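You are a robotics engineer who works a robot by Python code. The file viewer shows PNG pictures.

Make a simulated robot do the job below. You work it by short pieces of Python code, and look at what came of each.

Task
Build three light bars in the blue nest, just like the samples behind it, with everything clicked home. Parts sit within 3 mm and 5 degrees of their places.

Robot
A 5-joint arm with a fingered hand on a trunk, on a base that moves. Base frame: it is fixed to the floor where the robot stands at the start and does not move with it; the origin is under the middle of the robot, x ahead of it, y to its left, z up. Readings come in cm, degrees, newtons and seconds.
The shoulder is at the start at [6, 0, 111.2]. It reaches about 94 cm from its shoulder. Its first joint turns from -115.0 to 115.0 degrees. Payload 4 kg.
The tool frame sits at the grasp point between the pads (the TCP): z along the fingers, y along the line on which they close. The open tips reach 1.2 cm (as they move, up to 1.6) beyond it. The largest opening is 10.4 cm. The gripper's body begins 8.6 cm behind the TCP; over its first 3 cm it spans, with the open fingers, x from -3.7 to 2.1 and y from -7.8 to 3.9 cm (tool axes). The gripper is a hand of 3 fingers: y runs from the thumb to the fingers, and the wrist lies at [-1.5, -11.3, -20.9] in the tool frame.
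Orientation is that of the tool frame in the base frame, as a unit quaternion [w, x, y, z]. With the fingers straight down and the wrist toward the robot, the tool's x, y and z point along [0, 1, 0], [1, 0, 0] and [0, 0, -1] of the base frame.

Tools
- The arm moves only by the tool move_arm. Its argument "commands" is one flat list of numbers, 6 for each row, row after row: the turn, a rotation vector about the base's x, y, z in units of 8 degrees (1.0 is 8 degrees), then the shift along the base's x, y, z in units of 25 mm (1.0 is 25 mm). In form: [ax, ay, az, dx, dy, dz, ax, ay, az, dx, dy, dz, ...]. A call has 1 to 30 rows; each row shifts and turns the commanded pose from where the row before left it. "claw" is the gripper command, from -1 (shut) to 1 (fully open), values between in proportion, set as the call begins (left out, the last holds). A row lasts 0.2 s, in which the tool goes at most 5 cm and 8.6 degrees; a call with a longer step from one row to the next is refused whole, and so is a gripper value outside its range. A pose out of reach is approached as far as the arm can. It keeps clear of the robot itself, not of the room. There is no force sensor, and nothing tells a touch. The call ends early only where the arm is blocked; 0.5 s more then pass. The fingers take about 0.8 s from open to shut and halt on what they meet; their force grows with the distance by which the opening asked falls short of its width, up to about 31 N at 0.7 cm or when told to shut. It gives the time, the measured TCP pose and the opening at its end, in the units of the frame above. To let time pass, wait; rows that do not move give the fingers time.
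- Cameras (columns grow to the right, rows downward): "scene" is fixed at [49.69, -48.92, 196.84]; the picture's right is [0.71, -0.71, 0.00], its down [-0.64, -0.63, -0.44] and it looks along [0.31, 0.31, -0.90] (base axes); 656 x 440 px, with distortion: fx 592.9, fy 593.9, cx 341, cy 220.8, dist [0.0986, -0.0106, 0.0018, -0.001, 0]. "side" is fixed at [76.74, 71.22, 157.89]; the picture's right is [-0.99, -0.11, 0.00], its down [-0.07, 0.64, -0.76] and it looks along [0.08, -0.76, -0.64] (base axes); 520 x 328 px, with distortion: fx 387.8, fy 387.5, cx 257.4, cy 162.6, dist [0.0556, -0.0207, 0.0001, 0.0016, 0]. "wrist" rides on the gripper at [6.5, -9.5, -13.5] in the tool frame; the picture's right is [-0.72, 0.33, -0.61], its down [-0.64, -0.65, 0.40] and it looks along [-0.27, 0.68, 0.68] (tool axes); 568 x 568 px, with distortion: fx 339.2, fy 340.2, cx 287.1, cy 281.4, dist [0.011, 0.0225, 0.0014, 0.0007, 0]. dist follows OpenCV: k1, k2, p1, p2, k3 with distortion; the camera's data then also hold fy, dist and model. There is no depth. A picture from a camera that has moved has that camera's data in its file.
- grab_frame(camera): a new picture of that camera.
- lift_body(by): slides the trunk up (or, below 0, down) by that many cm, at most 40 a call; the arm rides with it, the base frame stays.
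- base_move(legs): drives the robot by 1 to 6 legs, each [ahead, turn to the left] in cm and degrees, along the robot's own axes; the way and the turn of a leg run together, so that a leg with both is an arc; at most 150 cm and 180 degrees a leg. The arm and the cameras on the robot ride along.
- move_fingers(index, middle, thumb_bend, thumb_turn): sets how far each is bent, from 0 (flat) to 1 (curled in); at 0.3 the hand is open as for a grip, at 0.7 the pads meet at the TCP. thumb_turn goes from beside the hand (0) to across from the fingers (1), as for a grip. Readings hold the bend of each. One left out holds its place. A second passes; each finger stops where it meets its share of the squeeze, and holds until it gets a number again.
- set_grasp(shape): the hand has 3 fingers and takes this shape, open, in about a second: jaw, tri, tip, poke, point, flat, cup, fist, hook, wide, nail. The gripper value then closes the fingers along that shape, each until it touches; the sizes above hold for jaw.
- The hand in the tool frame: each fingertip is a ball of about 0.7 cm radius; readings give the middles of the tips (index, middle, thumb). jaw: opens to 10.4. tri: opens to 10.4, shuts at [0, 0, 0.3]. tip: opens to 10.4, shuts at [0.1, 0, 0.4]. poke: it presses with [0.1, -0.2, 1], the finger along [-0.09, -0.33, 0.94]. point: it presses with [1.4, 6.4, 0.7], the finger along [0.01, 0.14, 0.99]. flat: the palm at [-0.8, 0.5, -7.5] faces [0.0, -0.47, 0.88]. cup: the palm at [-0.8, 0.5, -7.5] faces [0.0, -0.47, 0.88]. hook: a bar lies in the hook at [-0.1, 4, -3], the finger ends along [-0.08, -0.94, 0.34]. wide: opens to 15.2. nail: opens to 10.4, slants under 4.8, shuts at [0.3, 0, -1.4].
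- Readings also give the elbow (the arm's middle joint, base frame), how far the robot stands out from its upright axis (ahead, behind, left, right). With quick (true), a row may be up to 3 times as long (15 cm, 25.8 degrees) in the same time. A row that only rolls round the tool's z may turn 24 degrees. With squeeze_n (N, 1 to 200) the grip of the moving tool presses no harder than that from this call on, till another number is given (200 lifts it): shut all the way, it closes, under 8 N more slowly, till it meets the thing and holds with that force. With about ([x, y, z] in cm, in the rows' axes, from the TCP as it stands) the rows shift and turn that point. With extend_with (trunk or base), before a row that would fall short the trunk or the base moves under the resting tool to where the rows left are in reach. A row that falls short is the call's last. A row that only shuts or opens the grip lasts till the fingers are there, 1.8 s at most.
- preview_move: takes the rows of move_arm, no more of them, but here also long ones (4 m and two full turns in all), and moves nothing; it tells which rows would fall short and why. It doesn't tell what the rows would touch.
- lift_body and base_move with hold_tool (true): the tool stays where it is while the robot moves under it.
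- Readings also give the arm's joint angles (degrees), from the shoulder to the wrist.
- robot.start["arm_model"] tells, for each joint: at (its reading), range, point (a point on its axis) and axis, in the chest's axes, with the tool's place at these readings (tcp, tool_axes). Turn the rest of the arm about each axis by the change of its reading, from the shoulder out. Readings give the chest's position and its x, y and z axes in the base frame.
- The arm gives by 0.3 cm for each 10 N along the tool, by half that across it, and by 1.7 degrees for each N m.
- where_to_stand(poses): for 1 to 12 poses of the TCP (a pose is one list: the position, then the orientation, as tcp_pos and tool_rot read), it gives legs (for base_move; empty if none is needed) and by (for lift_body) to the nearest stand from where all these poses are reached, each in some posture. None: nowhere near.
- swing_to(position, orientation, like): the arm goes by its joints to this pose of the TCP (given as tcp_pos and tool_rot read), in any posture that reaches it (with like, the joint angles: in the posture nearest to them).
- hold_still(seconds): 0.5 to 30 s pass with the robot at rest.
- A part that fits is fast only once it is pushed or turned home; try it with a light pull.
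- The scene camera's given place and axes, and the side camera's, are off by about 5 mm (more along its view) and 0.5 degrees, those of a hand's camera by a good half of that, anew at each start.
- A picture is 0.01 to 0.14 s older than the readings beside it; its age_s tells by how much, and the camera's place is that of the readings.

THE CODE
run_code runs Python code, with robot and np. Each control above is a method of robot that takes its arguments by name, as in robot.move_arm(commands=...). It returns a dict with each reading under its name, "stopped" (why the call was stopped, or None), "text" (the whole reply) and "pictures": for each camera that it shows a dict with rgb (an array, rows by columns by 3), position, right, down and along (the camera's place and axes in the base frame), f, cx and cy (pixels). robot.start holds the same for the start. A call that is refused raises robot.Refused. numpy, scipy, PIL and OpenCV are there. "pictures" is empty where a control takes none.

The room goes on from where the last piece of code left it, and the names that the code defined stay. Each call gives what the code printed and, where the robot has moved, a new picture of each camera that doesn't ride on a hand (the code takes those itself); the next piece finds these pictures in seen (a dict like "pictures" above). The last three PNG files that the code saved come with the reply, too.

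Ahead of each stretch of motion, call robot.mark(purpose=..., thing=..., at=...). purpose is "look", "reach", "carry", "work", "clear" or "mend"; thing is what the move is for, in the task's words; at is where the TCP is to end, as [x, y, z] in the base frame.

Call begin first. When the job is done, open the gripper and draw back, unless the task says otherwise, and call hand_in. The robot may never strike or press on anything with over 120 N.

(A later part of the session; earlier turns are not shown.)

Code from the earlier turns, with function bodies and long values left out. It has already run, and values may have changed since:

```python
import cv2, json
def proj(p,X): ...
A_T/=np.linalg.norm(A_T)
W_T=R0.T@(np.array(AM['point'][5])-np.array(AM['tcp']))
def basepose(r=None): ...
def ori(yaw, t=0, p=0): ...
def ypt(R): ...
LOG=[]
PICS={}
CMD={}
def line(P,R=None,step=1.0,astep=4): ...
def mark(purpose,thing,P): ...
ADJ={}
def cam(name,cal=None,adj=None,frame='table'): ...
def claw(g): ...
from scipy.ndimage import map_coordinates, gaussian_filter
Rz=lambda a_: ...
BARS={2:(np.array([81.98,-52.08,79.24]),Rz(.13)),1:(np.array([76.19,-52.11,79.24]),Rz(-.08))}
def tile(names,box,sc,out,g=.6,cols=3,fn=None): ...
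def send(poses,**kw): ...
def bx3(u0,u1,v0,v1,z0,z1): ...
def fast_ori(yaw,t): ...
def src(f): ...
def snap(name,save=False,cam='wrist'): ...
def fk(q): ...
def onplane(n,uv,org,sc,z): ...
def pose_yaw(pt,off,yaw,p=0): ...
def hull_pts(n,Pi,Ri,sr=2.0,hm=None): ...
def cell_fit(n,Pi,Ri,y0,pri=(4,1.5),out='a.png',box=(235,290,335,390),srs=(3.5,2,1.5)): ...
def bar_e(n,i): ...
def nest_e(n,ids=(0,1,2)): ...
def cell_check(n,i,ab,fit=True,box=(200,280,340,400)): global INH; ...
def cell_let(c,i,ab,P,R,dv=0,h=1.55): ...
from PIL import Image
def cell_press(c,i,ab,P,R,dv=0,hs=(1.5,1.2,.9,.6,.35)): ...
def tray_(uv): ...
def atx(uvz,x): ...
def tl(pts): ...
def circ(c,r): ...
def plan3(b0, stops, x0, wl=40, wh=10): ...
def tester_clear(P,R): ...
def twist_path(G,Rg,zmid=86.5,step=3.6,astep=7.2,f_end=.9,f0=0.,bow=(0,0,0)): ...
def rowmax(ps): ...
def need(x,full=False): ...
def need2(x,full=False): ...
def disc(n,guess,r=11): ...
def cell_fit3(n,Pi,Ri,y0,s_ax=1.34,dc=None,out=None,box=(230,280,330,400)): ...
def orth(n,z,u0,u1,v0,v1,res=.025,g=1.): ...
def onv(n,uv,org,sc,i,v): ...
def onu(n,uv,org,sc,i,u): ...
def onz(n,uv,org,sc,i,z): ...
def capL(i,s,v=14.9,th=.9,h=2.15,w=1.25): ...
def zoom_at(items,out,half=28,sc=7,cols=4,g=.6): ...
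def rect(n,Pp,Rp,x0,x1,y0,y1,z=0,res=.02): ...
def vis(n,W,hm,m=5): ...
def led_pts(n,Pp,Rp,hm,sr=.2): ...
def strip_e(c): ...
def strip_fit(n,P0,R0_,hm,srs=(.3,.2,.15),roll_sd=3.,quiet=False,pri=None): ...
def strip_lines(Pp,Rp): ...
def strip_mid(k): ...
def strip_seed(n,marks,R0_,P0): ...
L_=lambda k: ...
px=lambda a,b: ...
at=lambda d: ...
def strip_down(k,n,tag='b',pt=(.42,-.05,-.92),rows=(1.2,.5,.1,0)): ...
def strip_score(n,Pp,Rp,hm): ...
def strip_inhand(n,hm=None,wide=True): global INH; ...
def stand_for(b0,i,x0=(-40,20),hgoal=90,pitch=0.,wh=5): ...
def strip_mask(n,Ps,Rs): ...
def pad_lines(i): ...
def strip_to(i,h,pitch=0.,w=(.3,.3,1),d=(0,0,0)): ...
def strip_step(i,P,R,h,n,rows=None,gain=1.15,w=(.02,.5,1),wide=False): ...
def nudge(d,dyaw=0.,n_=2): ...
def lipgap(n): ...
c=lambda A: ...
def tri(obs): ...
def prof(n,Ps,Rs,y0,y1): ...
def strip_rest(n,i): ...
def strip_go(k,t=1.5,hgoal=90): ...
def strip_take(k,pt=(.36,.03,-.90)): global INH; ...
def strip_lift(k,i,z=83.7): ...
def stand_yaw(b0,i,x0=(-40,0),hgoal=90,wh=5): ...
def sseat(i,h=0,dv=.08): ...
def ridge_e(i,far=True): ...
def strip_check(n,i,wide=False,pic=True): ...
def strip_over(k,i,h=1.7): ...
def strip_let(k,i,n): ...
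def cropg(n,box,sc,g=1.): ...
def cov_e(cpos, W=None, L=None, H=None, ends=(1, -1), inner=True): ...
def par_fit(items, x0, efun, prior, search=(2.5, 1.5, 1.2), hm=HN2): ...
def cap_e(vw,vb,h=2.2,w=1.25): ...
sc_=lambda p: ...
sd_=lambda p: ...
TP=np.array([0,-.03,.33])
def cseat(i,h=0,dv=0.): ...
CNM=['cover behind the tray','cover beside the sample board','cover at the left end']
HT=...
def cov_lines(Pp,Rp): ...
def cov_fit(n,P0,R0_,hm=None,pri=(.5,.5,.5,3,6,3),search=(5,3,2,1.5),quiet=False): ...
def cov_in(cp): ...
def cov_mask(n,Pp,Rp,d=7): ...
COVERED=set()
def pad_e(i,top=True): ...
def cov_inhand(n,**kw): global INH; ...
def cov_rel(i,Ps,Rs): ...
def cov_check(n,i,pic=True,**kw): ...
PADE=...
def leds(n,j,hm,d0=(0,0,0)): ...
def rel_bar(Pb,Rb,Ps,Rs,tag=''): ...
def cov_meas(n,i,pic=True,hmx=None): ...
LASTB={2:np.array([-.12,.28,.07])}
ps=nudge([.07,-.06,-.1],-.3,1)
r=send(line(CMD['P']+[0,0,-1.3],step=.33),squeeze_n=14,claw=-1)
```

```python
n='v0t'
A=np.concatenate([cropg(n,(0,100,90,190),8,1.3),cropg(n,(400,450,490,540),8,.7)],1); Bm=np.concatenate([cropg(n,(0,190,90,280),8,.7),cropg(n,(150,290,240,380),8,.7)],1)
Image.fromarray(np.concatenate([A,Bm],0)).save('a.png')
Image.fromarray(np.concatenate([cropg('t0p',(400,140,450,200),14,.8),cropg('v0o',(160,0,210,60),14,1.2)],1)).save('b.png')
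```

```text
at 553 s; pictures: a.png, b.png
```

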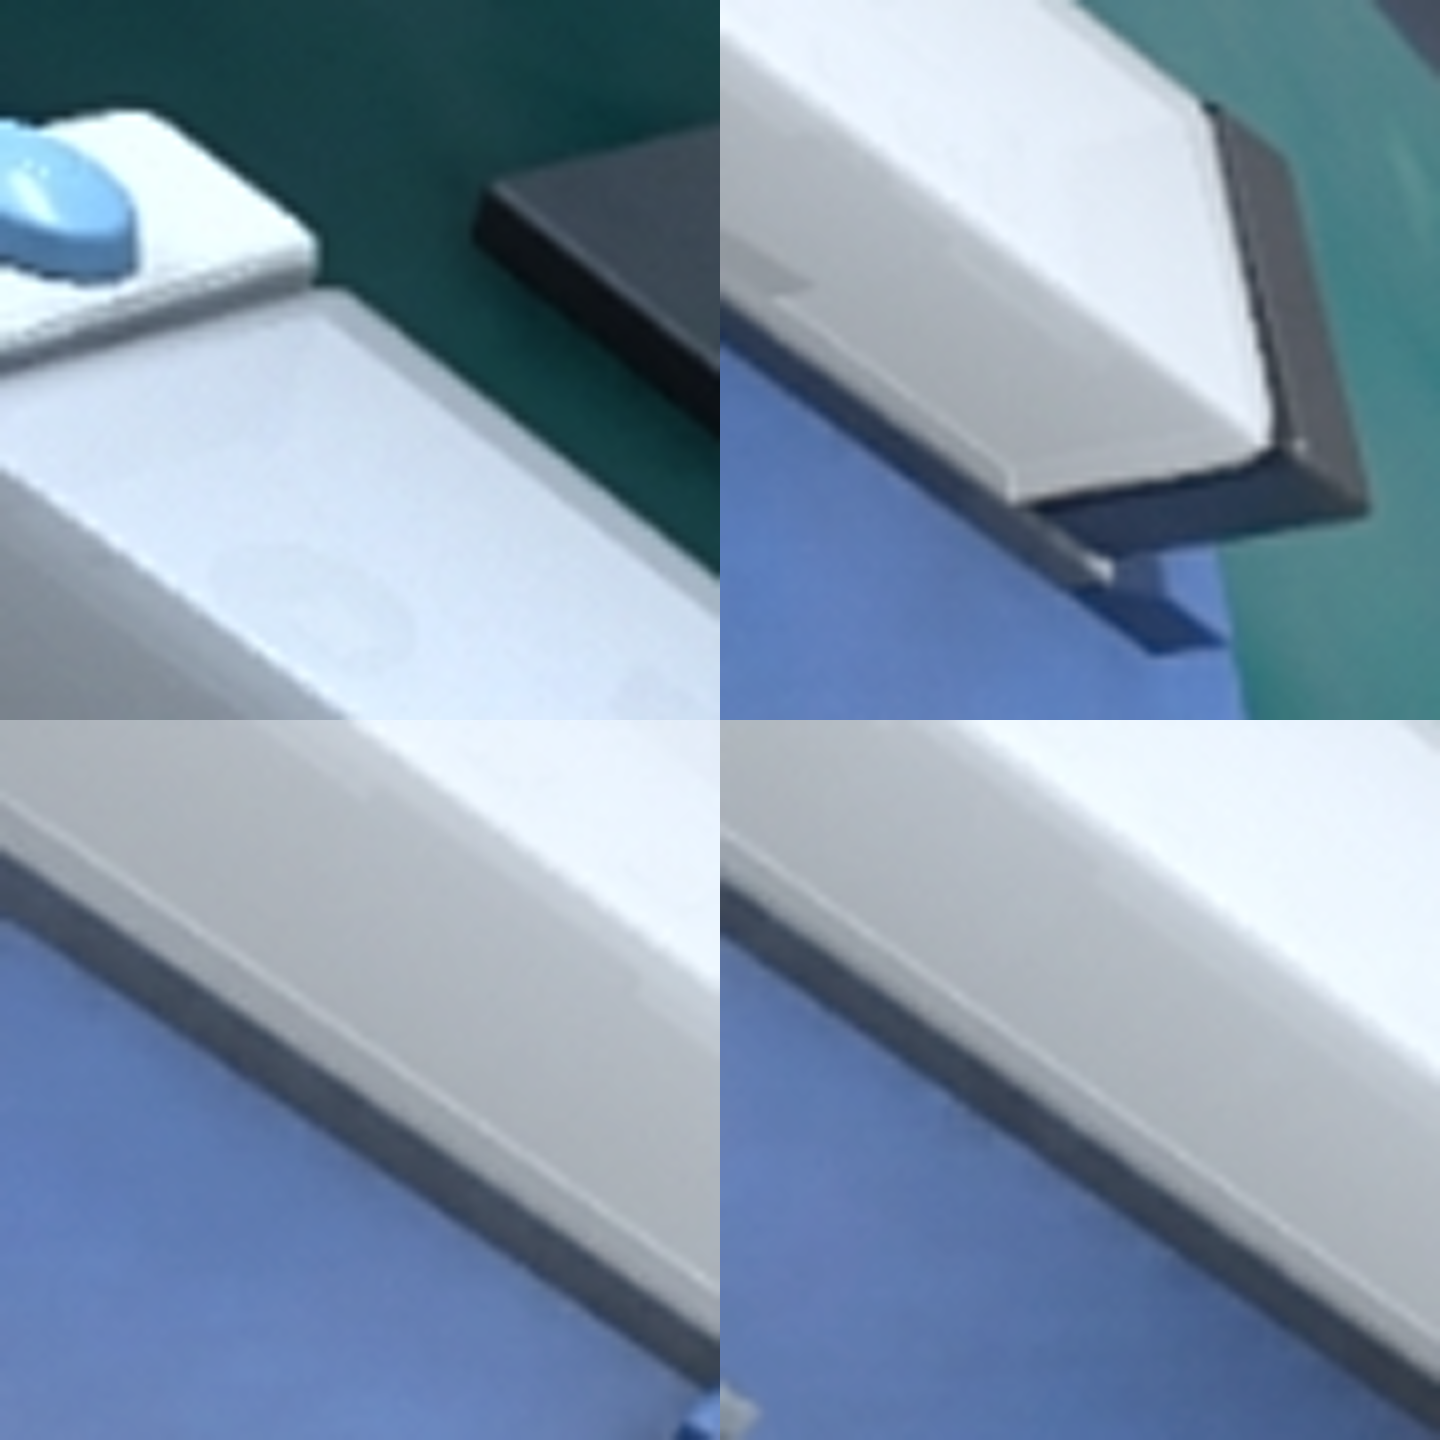

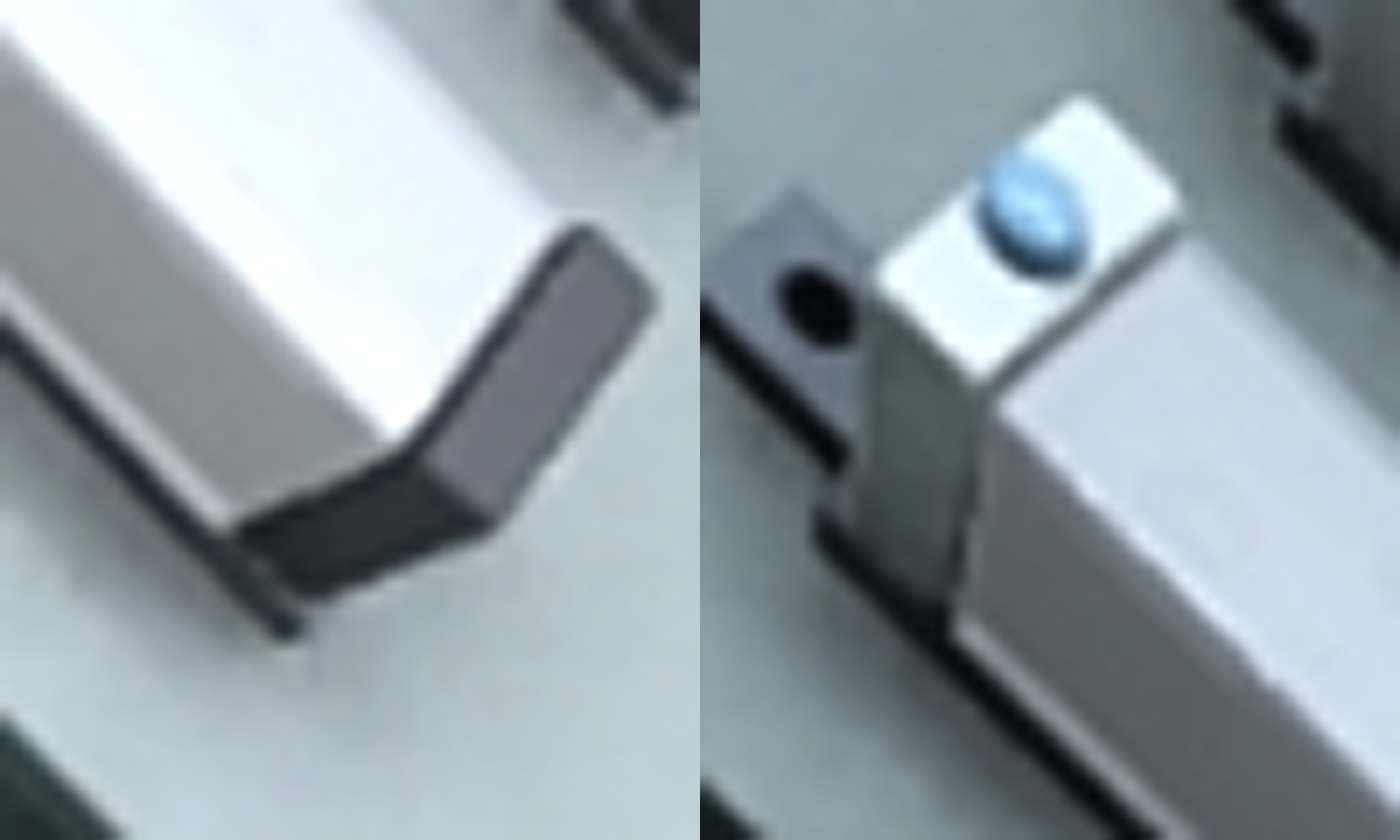

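```python
r=send(line(CMD['P']+[0,0,-.6],step=.3),squeeze_n=22,claw=-1); snap('v0u'); print(r['fingertips'])
def seam(n,i,out=None):
    # bar frame from the neighbour's LEDs or the nest, then profiles across the near wall and the top's far edge
    ADJ[n]=np.zeros(6); P1,R1=leds(n,i-1,HT,LASTB.get(i,np.zeros(3))); Pb,Rb=P1+R1@(BARS[i][0]-BARS[i-1][0]+[-.04,.04,0]),R1
    Rw=Rb@np.array([[0,0,-1],[0,1,0],[1,0,0]]).astype(float); im,X,Y=rect(n,Pb+Rb@[-1.3,0,0],Rw,-1,5,-16,16,0,.02); return im
ims=[seam(n,2) for n in ('v0s','v0t','v0u')]
for im in ims:
    g=im.mean(2); out=[]
    for y in (12.5,7,3,-7,-12.5):
        j=int((y+16)/.02); pr=g[:,j-25:j+25].mean(1); d=np.gradient(gaussian_filter(pr,1.5)); z=np.arange(len(pr))*.02-1
        k1=np.argmax(d*((z>-.25)&(z<1.6))); k0=np.argmin(d[:40]); k2=np.argmin(d*(z>3.5)); out.append((y,round(z[k0],2),round(z[k1],2),round(z[k2],2)))
    print([tuple(float(a) for a in o_) for o_ in out])
Image.fromarray(np.clip(np.concatenate([im[::-1,::-1] for im in ims],0),0,255).astype(np.uint8)).save('a.png')
```

```text
t=553.7 P=[ 81.83 -51.56  80.98] ypt=[ -0.1   2.4 -10.9] err=[ 0.05 -0.11  0.58] gap=2.03 base=[ 30.21 -61.13  90.26] zc=111.33 stop=None
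[[0.01, 1.69, 0.39], [-0.93, -0.2, -5.81], [0.0, -1.68, 0.13]]
v0s strip [ 76.26 -51.97  80.78] [-0.1   0.03  1.02] LEDs 16 (np.int64(4), np.int64(21)) med px 0.02 sd [0.   0.   0.01 0.06 0.54 0.03]
   bar 1 by LEDs [-0.01  0.07  0.05] [0.05 0.03 0.  ]
v0t strip [ 76.22 -51.97  80.82] [-0.16  0.05  1.05] LEDs 17 (np.int64(4), np.int64(22)) med px 0.03 sd [0.   0.   0.   0.04 0.48 0.02]
   bar 1 by LEDs [-0.05  0.07  0.09] [-0.01  0.05  0.  ]
v0u strip [ 76.22 -51.87  80.86] [-0.09  0.11  0.93] LEDs 17 (np.int64(4), np.int64(22)) med px 0.03 sd [0.   0.   0.   0.04 0.48 0.02]
   bar 1 by LEDs [-0.05  0.17  0.13] [0.06 0.11 0.  ]
[(12.5, -0.42, 1.32, 3.56), (7.0, -0.42, 1.3, 3.98), (3.0, -0.42, 1.26, 3.98), (-7.0, -0.4, 1.2, 3.52), (-12.5, -0.4, 1.16, 4.34)]
[(12.5, -0.42, 0.02, 4.34), (7.0, -0.4, 0.04, 4.36), (3.0, -0.38, 0.06, 4.36), (-7.0, -0.34, 0.12, 4.4), (-12.5, -0.32, 0.14, 3.52)]
[(12.5, -0.36, 0.08, 4.3), (7.0, -0.36, 0.1, 4.32), (3.0, -0.36, 0.12, 4.32), (-7.0, -0.34, 0.14, 4.34), (-12.5, -0.32, 0.14, 4.92)]
at 554 s; pictures: scene, side, a.png
```

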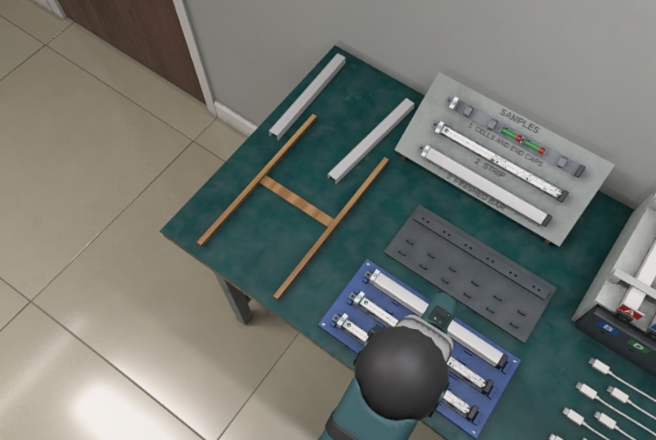

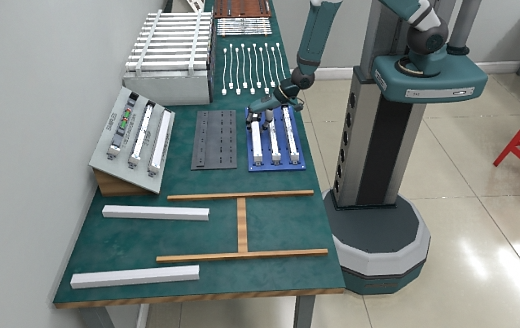

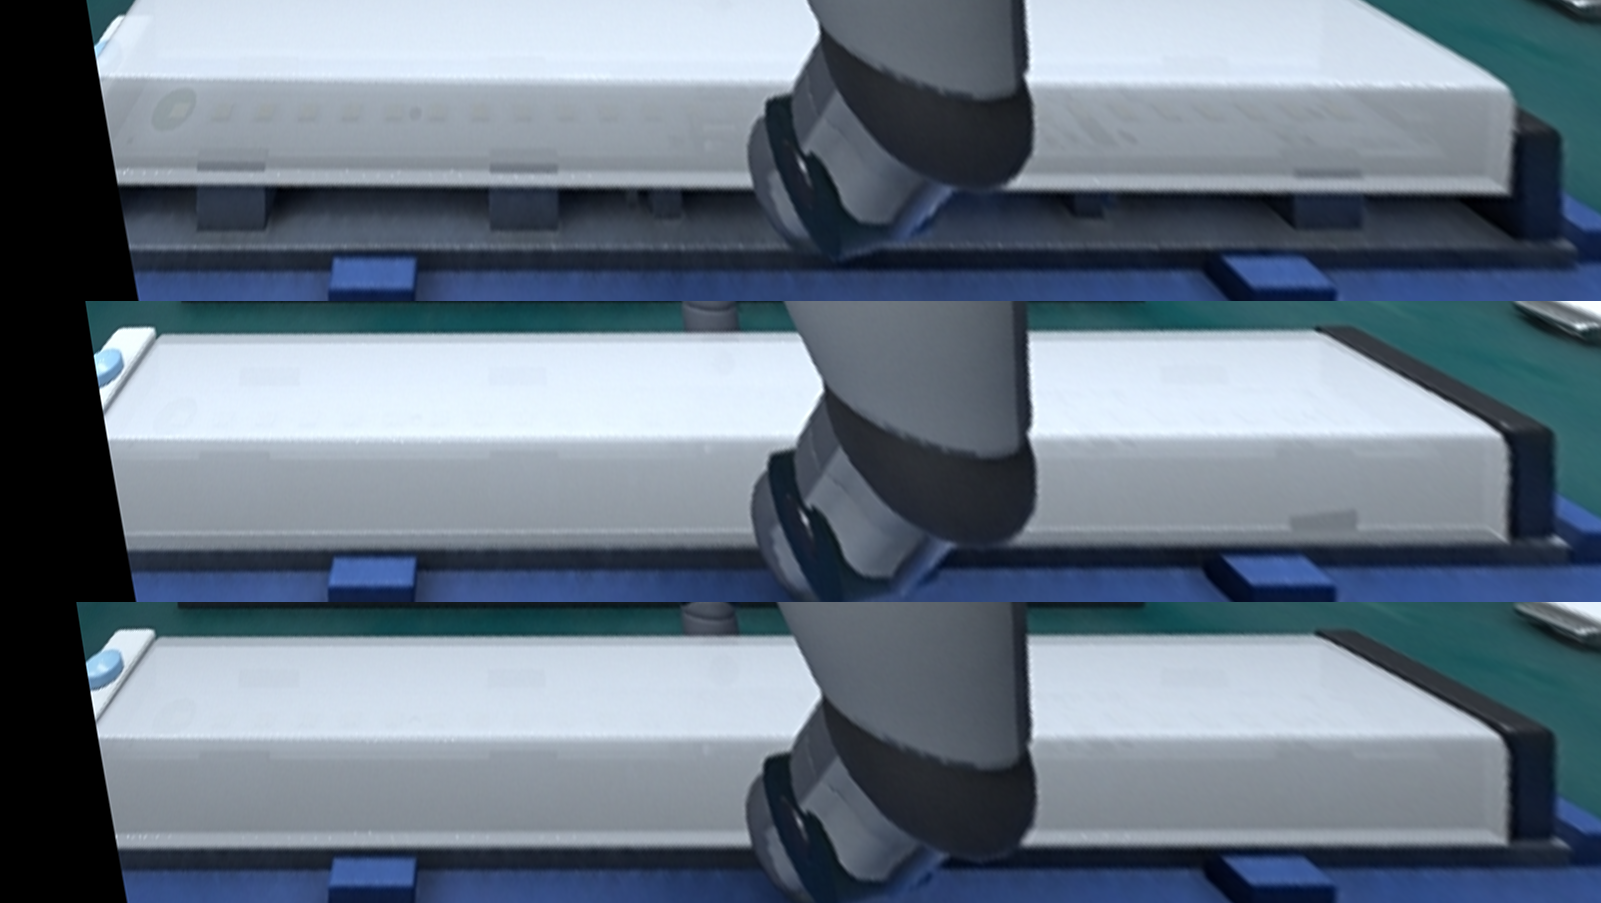

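```python
mark('work','cover on the far bar: light pull to try the click',CMD['P']+[0,0,1.0])
r=send(line(CMD['P']+[0,0,1.02],step=.4)); snap('v0v'); print(r['fingertips'])
def seam_prof(im):
    g=im.mean(2); out=[]
    for y in (12.5,7,3,-7,-12.5):
        j=int((y+16)/.02); pr=g[:,j-25:j+25].mean(1); d=np.gradient(gaussian_filter(pr,1.5)); z=np.arange(len(pr))*.02-1
        k1=np.argmax(d*((z>-.25)&(z<1.6))); k0=np.argmin(d[:max(k1-6,5)]); out.append((y,float(round(z[k0],2)),float(round(z[k1],2))))
    print(out)
ims=[seam(n,2) for n in ('v0u','v0v')]
for im in ims: seam_prof(im)
Image.fromarray(np.clip(np.concatenate([im[::-1,::-1] for im in ims],0),0,255).astype(np.uint8)).save('a.png')
```

```text
t=554.6 P=[ 81.83 -51.66  81.31] ypt=[ -0.2   2.2 -10.8] err=[ 0.06 -0.21 -0.11] gap=2.02 base=[ 30.2  -61.06  90.25] zc=111.07 stop=None
[[0.01, 1.69, 0.39], [-0.93, -0.2, -5.81], [0.06, -1.81, 0.3]]
v0u strip [ 76.22 -51.87  80.86] [-0.09  0.11  0.93] LEDs 17 (np.int64(4), np.int64(22)) med px 0.03 sd [0.   0.   0.   0.04 0.48 0.02]
   bar 1 by LEDs [-0.05  0.17  0.13] [0.06 0.11 0.  ]
v0v strip [ 76.25 -51.99  80.85] [-0.18  0.09  0.98] LEDs 17 (np.int64(4), np.int64(22)) med px 0.03 sd [0.   0.   0.   0.05 0.49 0.02]
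   bar 1 by LEDs [-0.02  0.05  0.12] [-0.03  0.09 -0.  ]
[(12.5, -0.36, 0.08), (7, -0.36, 0.1), (3, -0.36, 0.12), (-7, -0.34, 0.14), (-12.5, -0.32, 0.14)]
[(12.5, -0.44, 0.22), (7, -0.44, 0.26), (3, -0.44, 0.28), (-7, -0.44, 0.32), (-12.5, -0.42, 0.36)]
at 555 s; pictures: scene, side, a.png
```

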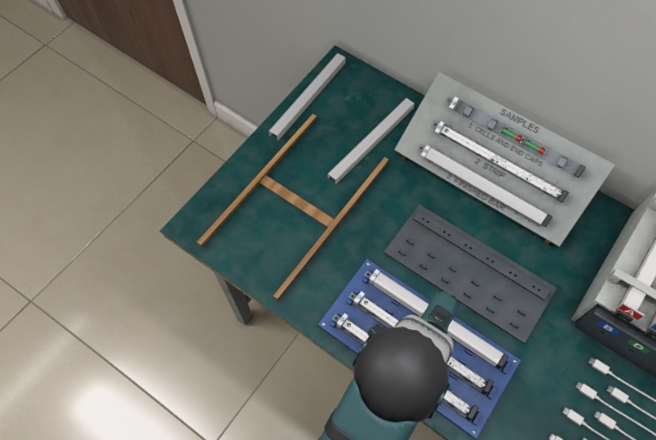

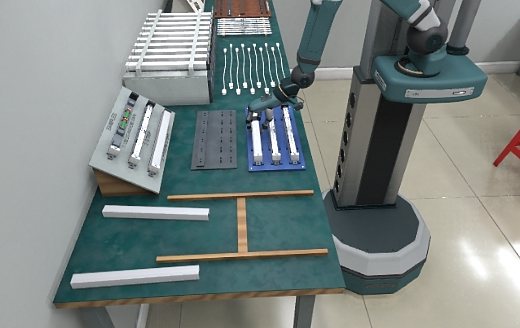

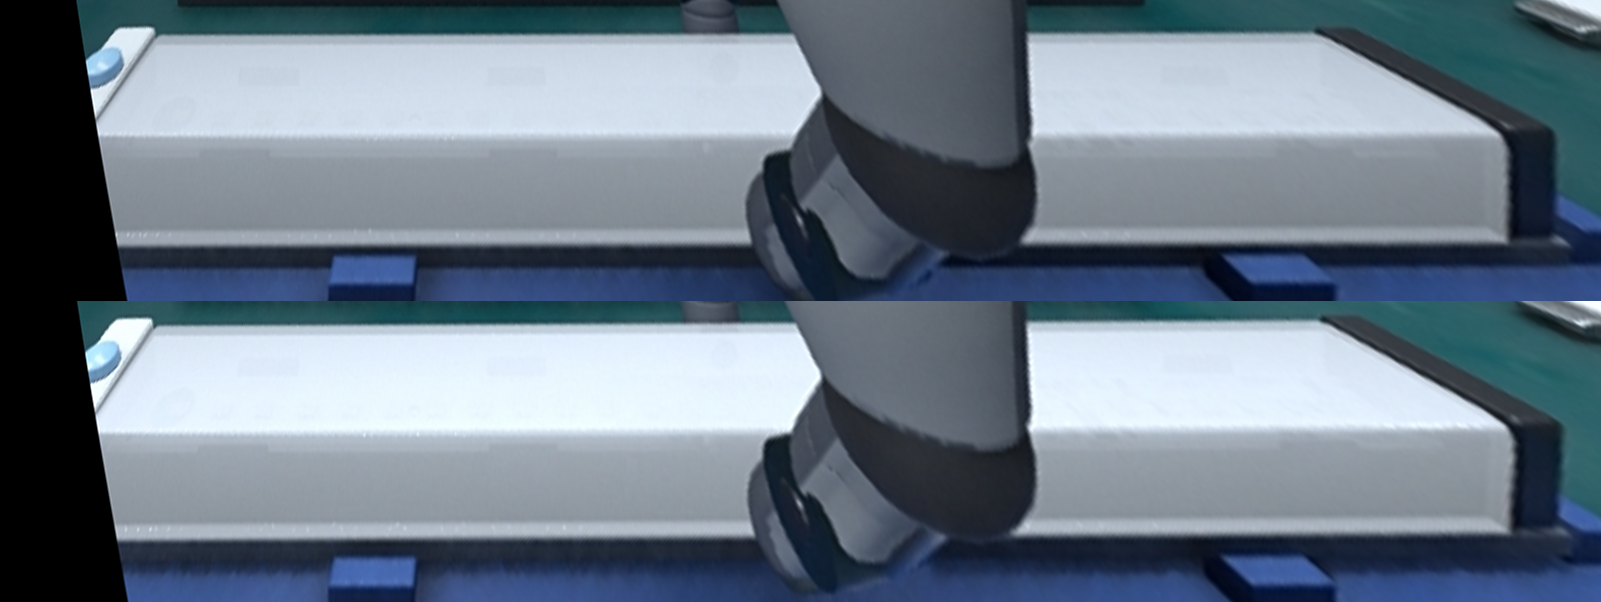

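```python
G=CMD['P']+[0,0,-.36]; Rg=CMD['R']; mark('clear',CNM[0],G+[0,0,4.2])
r=send([(G,Rg)]*2); r=send([(G,Rg)]*2,claw=claw(3.5),squeeze_n=10); print(r['fingertips'])
r=send([(G+[0,0,z_],Rg) for z_ in (.7,2.2,4.2)]); snap('v0y'); COVERED.add(2); print(r['stands out'],r['trunk travel left (down, up)'])
im=seam('v0y',2); seam_prof(im); Image.fromarray(cropg('v0y',(0,100,568,568),2)).save('a.png')
```

```text
t=555.0 P=[ 81.78 -51.65  81.18] ypt=[ -0.2   2.2 -10.8] err=[ 0.01 -0.2   0.12] gap=2.0 base=[ 30.19 -61.06  90.25] zc=111.09 stop=None
t=556.3 P=[ 81.88 -51.74  80.97] ypt=[ -0.1   2.2 -10.8] err=[ 0.11 -0.29 -0.09] gap=3.5 base=[ 30.21 -61.06  90.25] zc=111.08 stop=None
[[-0.03, 2.46, 0.44], [-0.93, -0.34, -4.93], [-0.02, -2.55, 0.27]]
t=557.4 P=[ 81.84 -51.64  85.17] ypt=[ -0.1   2.2 -10.8] err=[ 0.07 -0.19 -0.09] gap=3.53 base=[ 30.22 -61.07  90.25] zc=111.08 stop=None
[28.6, 28.6, 32.6, 55.9] [-62.5, 36.5]
v0y strip [ 76.23 -51.96  80.82] [-0.14  0.08  1.1 ] LEDs 15 (np.int64(5), np.int64(21)) med px 0.03 sd [0.   0.   0.01 0.09 0.7  0.04]
   bar 1 by LEDs [-0.04  0.08  0.09] [0.01 0.08 0.  ]
[(12.5, -0.34, 0.1), (7, -0.32, 0.12), (3, -0.32, 0.14), (-7, -0.3, 0.16), (-12.5, -0.3, 0.18)]
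at 557 s; pictures: scene, side, a.png
```

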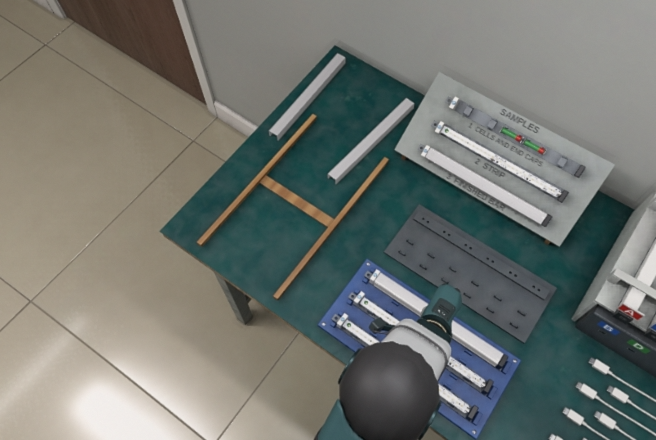

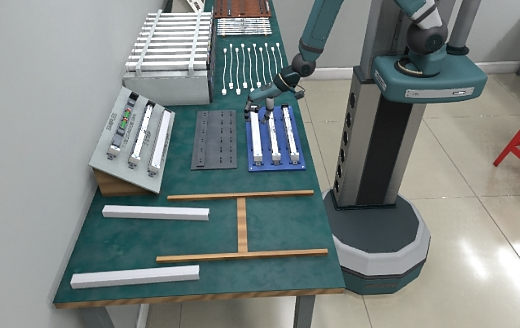

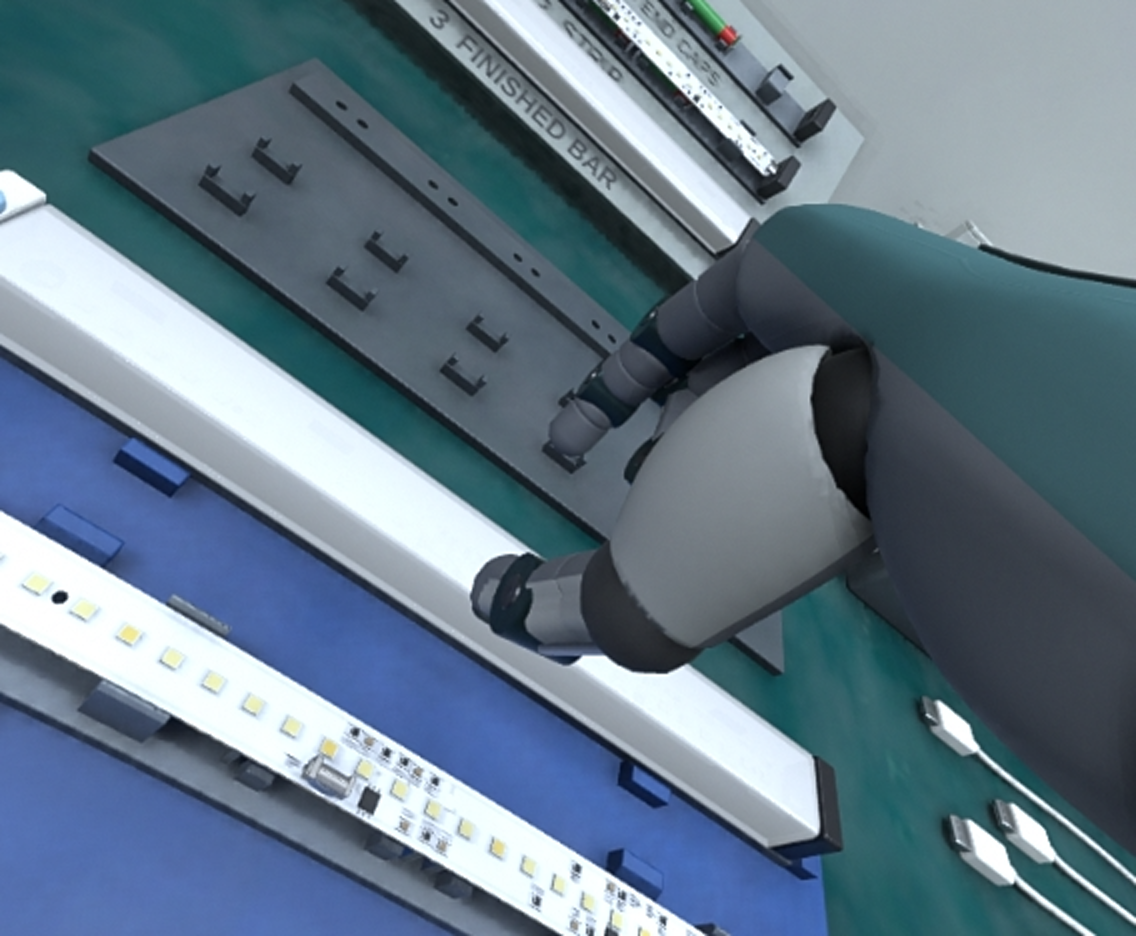

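```python
def simview(t,p,dv=0,h=2.0,out=None):
    Rg=ori(0,t,p); G=np.array([0,dv,1.33+h])-Rg@TP; q=dict(cam('v0y',frame='tool'))
    im=np.full((568,568,3),60,np.uint8)
    def draw(L,col):
        for l in L:
            l=np.array(l,float); l=np.concatenate([np.linspace(a_,b_,20) for a_,b_ in zip(l[:-1],l[1:])]); X=(l-G)@Rg; ok=((X-q['position'])@q['along'])>.45*np.linalg.norm(X-q['position'],axis=1)
            if ok.sum()>1: cv2.polylines(im,[np.round(proj(q,X[ok])).astype(np.int32)],False,col,1,cv2.LINE_AA)
    draw(bx3(-1.3,1.3,-14.4,14.4,h,h+2.15),(255,255,255)); draw(PADE,(255,255,0)); draw(bx3(-1.25,1.25,14.5,15.5,0,2.2)+bx3(-1.25,1.25,-15.5,-14.6,0,2.2),(0,255,255))
    draw([[[-5.83,13,1.3],[-5.83,-13,1.3]]],(0,255,0)); draw(bx3(4.5,7.1,-14.4,14.4,0,2.15),(255,128,255))
    im[HT>0]=im[HT>0]//3+[0,60,60]; c_=G+Rg@q['position']; a_=Rg@A_T
    cv2.putText(im,'t%d p%d d%.0f cam %s'%(t,p,-np.degrees(np.arctan2(a_[1],a_[0])),c_.round(1)),(5,20),0,.6,(255,0,0),2); return im
ims=[simview(-35,12),simview(-30,14),simview(-42,8),simview(-25,12),simview(-45,12),simview(25,0)]
Image.fromarray(np.concatenate([np.concatenate(ims[:3],1),np.concatenate(ims[3:],1)],0)).save('a.png')
Image.fromarray(cropg('n12side',(290,0,520,328),4,.7)).save('b.png'); print(A_T,W_T)
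```

```text
[-0.   0.6  0.8] [ -1.51 -11.35 -20.93]
at 557 s; pictures: a.png, b.png
```

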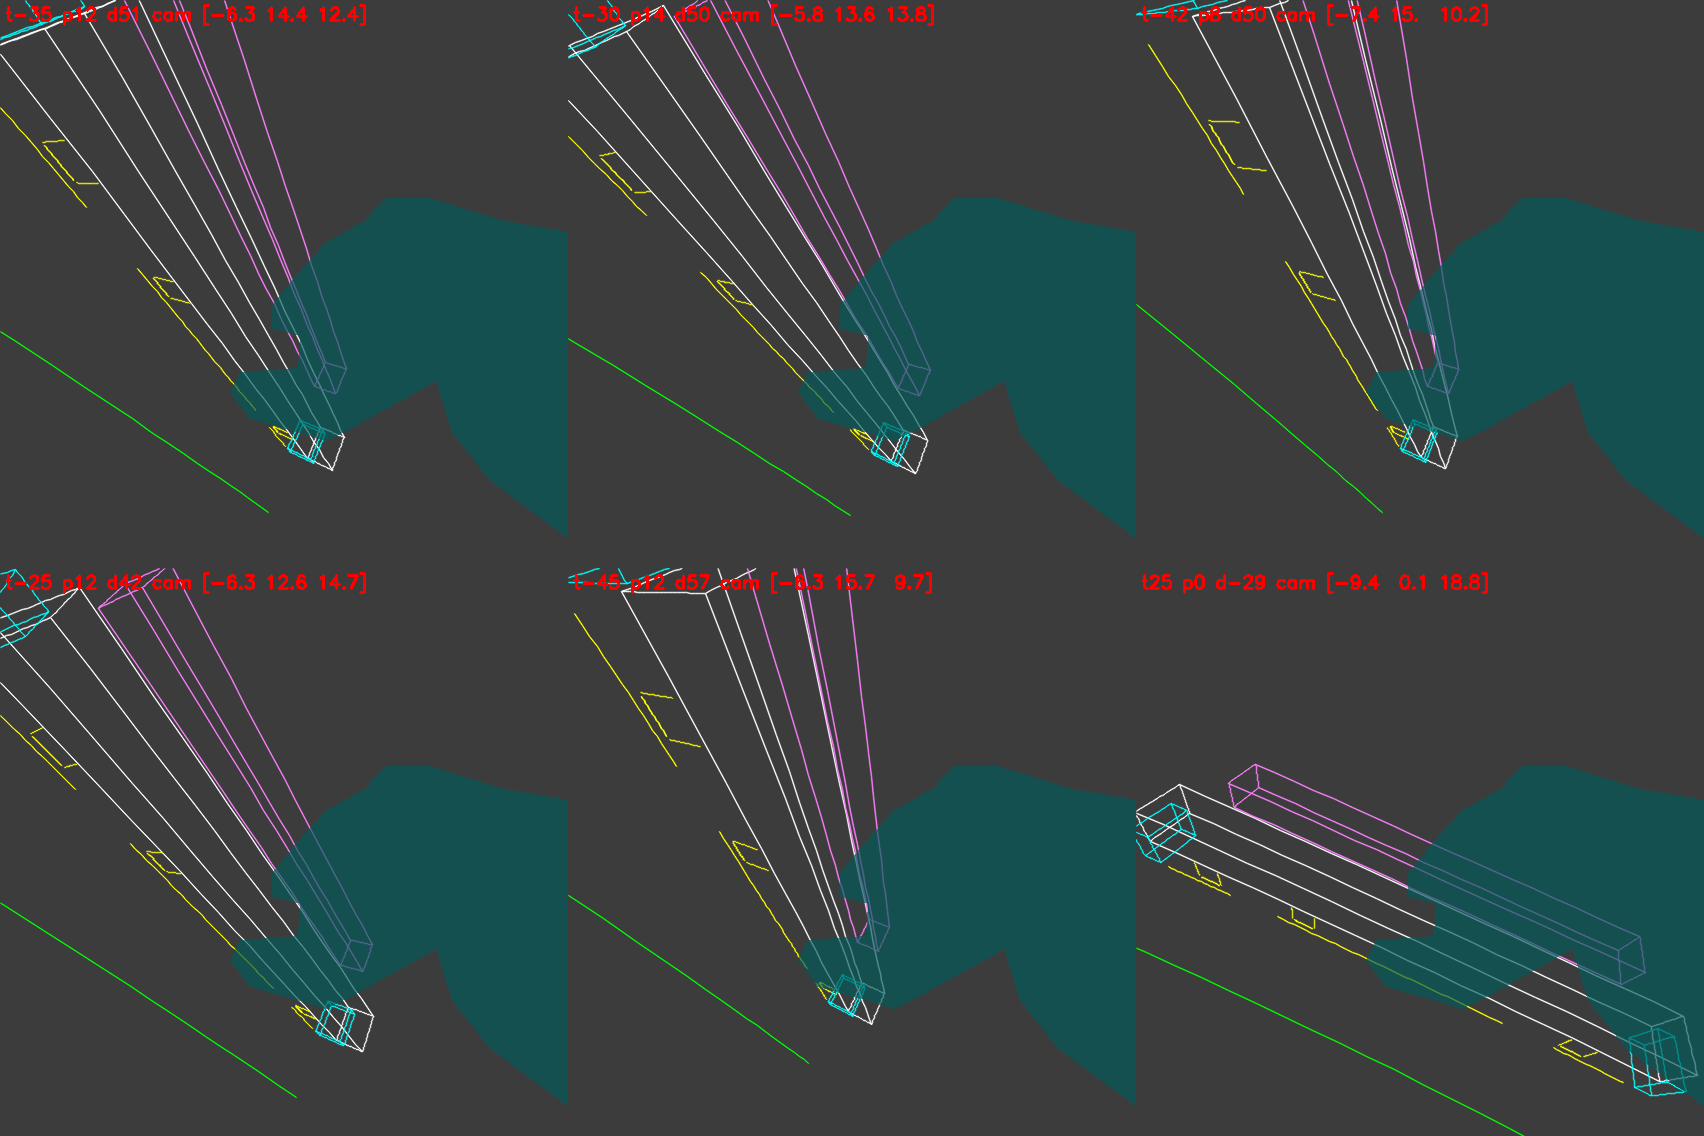

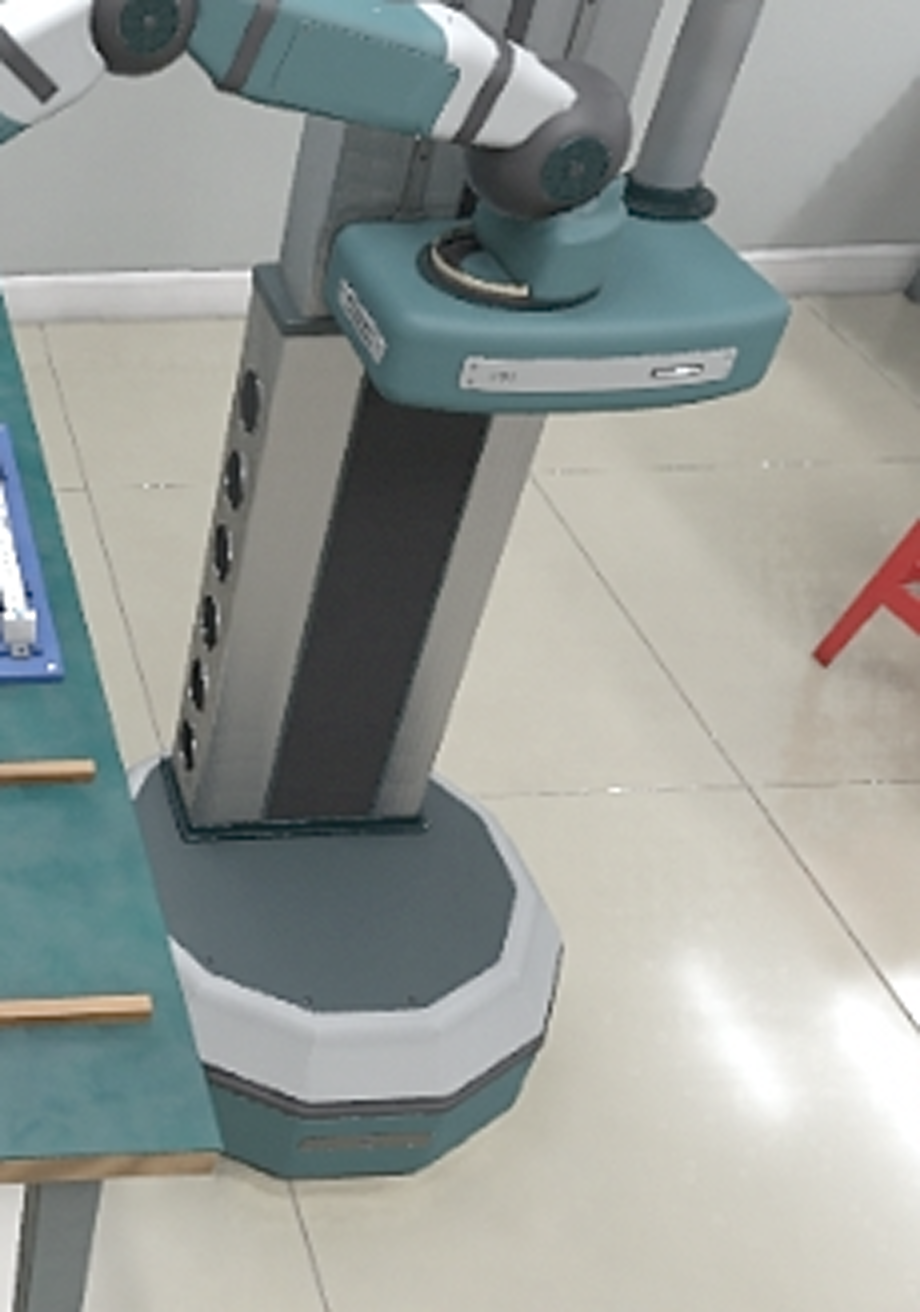

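```python
c_=[]
for n in PICS:
    if PICS[n]['cam']=='wrist' and 'state' in PICS[n] and not n.endswith(('_g','_gc','_s')):
        q=cam(n); p_=q['position']
        if p_[0]<62:
            V,U=np.meshgrid(np.arange(-100,10,3.),np.arange(64,90,2.)); X=np.c_[U.ravel(),V.ravel(),np.full(U.size,15.)]
            lam=(p_[2]-75)/(p_[2]-15); free=p_[0]+(X[:,0]-p_[0])*lam<64; ok=np.array([f and vis(n,x,HT) for f,x in zip(free,X)])
            if ok.sum()>8: c_.append((int(ok.sum()),n,p_.round(0).tolist(),X[ok,1].min(),X[ok,1].max(),X[ok,0].max()))
c_.sort(reverse=True)
for x in c_[:25]: print(x)
tile([x[1] for x in c_[:6]],(0,0,568,568),1,'a.png',g=.7,cols=3)
```

```text
(309, 't0o', [55.0, -35.0, 97.0], np.float64(-76.0), np.float64(8.0), np.float64(88.0))
(289, 'k3n', [-68.0, -69.0, 88.0], np.float64(-100.0), np.float64(-34.0), np.float64(88.0))
(237, 'k3o', [57.0, -77.0, 89.0], np.float64(-52.0), np.float64(8.0), np.float64(88.0))
(237, 'k3m', [57.0, -77.0, 89.0], np.float64(-52.0), np.float64(8.0), np.float64(88.0))
(237, 'k3l', [57.0, -77.0, 89.0], np.float64(-52.0), np.float64(8.0), np.float64(88.0))
(237, 'k3k', [57.0, -77.0, 89.0], np.float64(-52.0), np.float64(8.0), np.float64(88.0))
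(237, 'k3j', [57.0, -77.0, 89.0], np.float64(-52.0), np.float64(8.0), np.float64(88.0))
(224, 'k3i', [57.0, -76.0, 89.0], np.float64(-52.0), np.float64(8.0), np.float64(88.0))
(221, 'k3g', [57.0, -76.0, 89.0], np.float64(-52.0), np.float64(8.0), np.float64(88.0))
(221, 'k3f', [57.0, -77.0, 89.0], np.float64(-52.0), np.float64(8.0), np.float64(88.0))
(218, 'k3h', [57.0, -76.0, 89.0], np.float64(-49.0), np.float64(8.0), np.float64(88.0))
(218, 'k3e', [57.0, -76.0, 89.0], np.float64(-49.0), np.float64(8.0), np.float64(88.0))
(213, 'k3x', [57.0, -77.0, 89.0], np.float64(-49.0), np.float64(8.0), np.float64(88.0))
(213, 'k3w', [57.0, -76.0, 88.0], np.float64(-49.0), np.float64(8.0), np.float64(88.0))
(213, 'k3v', [57.0, -77.0, 89.0], np.float64(-49.0), np.float64(8.0), np.float64(88.0))
(213, 'k3u', [57.0, -77.0, 89.0], np.float64(-49.0), np.float64(8.0), np.float64(88.0))
(211, 'k3t', [57.0, -77.0, 89.0], np.float64(-49.0), np.float64(8.0), np.float64(88.0))
(211, 'k3s', [57.0, -77.0, 89.0], np.float64(-49.0), np.float64(8.0), np.float64(88.0))
(211, 'k3r', [57.0, -77.0, 89.0], np.float64(-49.0), np.float64(8.0), np.float64(88.0))
(211, 'k3q', [57.0, -77.0, 89.0], np.float64(-49.0), np.float64(8.0), np.float64(88.0))
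(208, 'k3p', [57.0, -77.0, 89.0], np.float64(-49.0), np.float64(8.0), np.float64(88.0))
(200, 'k3y', [57.0, -76.0, 93.0], np.float64(-46.0), np.float64(8.0), np.float64(88.0))
(140, 'k3d', [58.0, -75.0, 94.0], np.float64(-40.0), np.float64(8.0), np.float64(82.0))
(135, 'g1', [60.0, -5.0, 93.0], np.float64(-76.0), np.float64(2.0), np.float64(76.0))
(116, 'rack2', [60.0, -5.0, 96.0], np.float64(-73.0), np.float64(2.0), np.float64(74.0))
at 557 s; pictures: a.png
```

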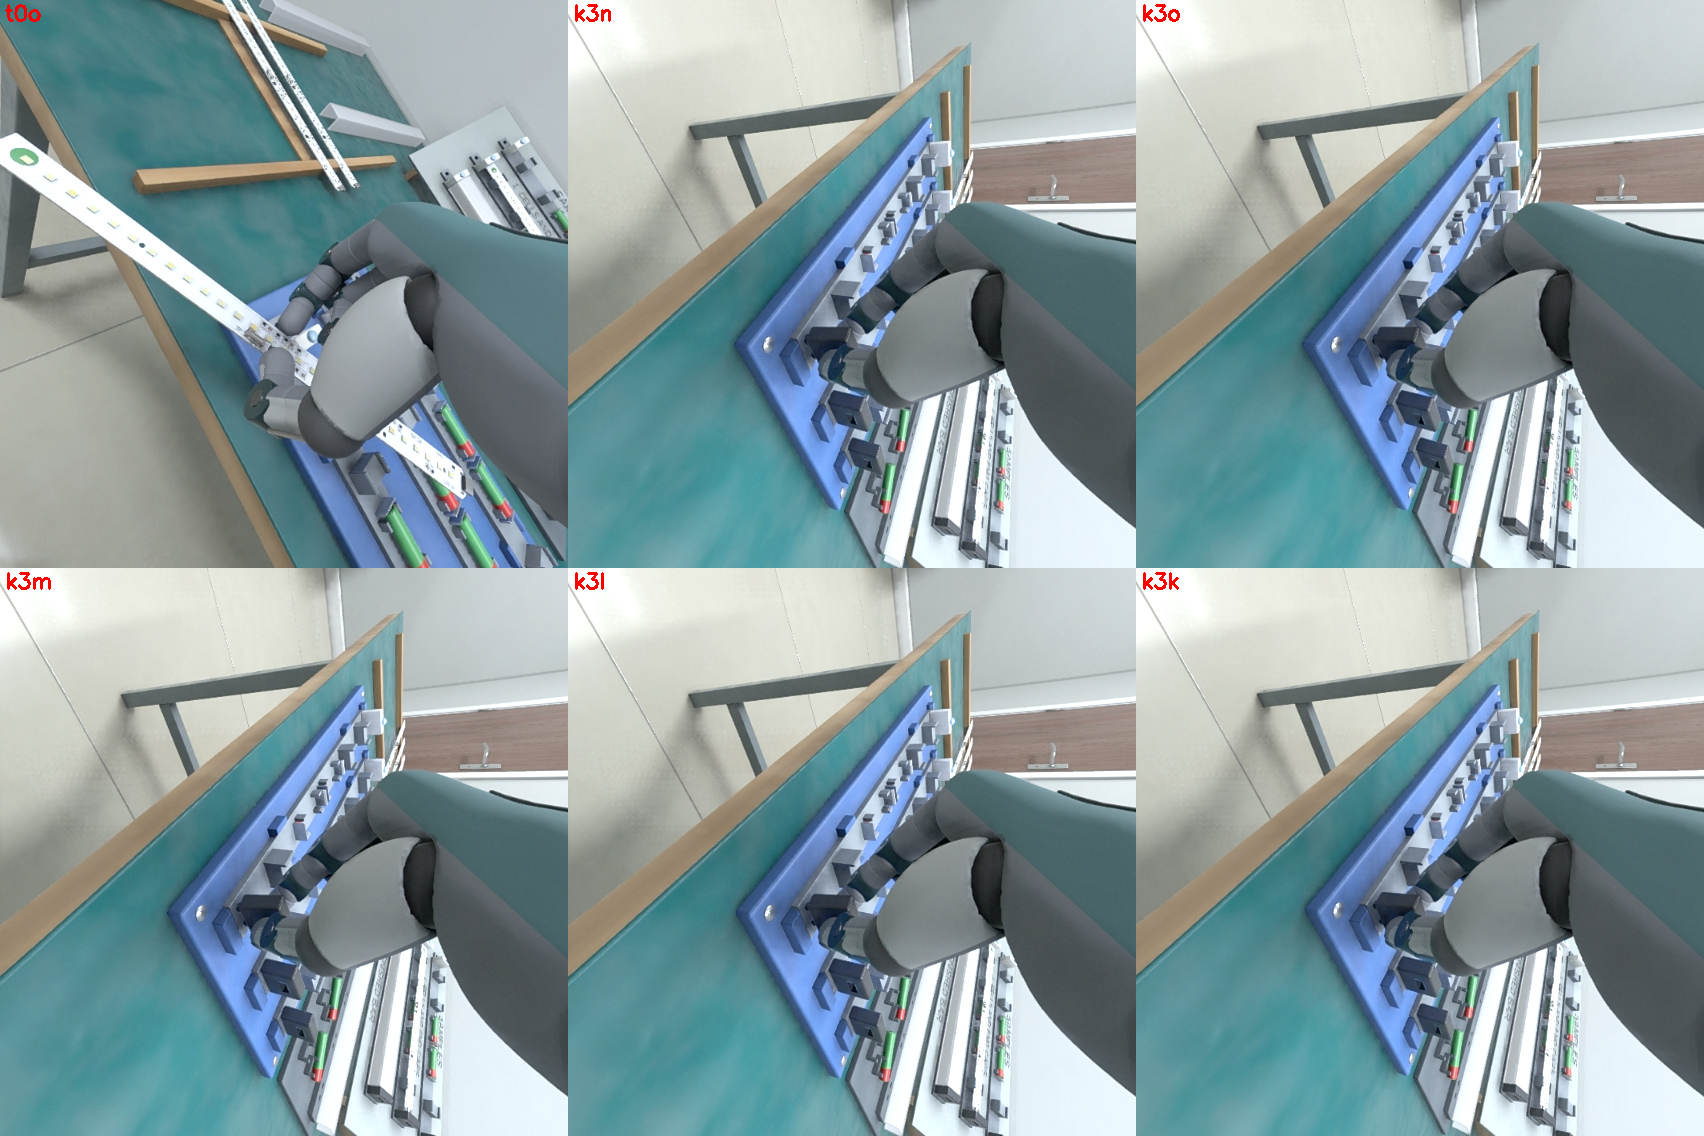

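```python
b=basepose(PICS['n12side']['state'])
for z in (22,27,32):
    print(z,[(Rz(-b[2])@(onplane('n12side',p,(290,0),4,z)-[b[0],b[1],0]))[:2].round(1).tolist() for p in ((183,838),(429,827),(163,760),(310,1012),(440,1008),(515,885))])
for z in (92,96,100):
    print(z,[(Rz(-b[2])@(onplane('n12side',p,(290,0),4,z)-[b[0],b[1],0]))[:2].round(1).tolist() for p in ((385,400),(740,390),(560,412),(280,335),(252,268))])
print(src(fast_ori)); print(robot.base_move.__doc__ if hasattr(robot.base_move,'__doc__') else '')
print([ (r['clock'],r['text'][:200]) for r in LOG if 'hold' in r['text'].lower()][:5])
```

```text
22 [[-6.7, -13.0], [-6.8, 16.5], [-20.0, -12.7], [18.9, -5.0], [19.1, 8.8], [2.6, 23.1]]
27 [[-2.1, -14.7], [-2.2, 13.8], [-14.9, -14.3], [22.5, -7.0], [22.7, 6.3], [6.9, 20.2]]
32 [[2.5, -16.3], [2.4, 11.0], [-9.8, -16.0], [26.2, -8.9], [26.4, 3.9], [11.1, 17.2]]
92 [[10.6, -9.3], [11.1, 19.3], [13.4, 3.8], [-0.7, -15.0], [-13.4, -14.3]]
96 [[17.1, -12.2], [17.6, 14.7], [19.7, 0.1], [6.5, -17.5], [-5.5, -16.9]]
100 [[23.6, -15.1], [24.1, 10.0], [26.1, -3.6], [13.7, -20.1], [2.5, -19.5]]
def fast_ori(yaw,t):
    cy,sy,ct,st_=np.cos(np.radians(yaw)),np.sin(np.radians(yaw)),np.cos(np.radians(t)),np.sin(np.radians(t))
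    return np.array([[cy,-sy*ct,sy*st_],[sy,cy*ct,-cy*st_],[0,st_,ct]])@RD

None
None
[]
at 557 s; pictures: none, as the robot has not moved
```

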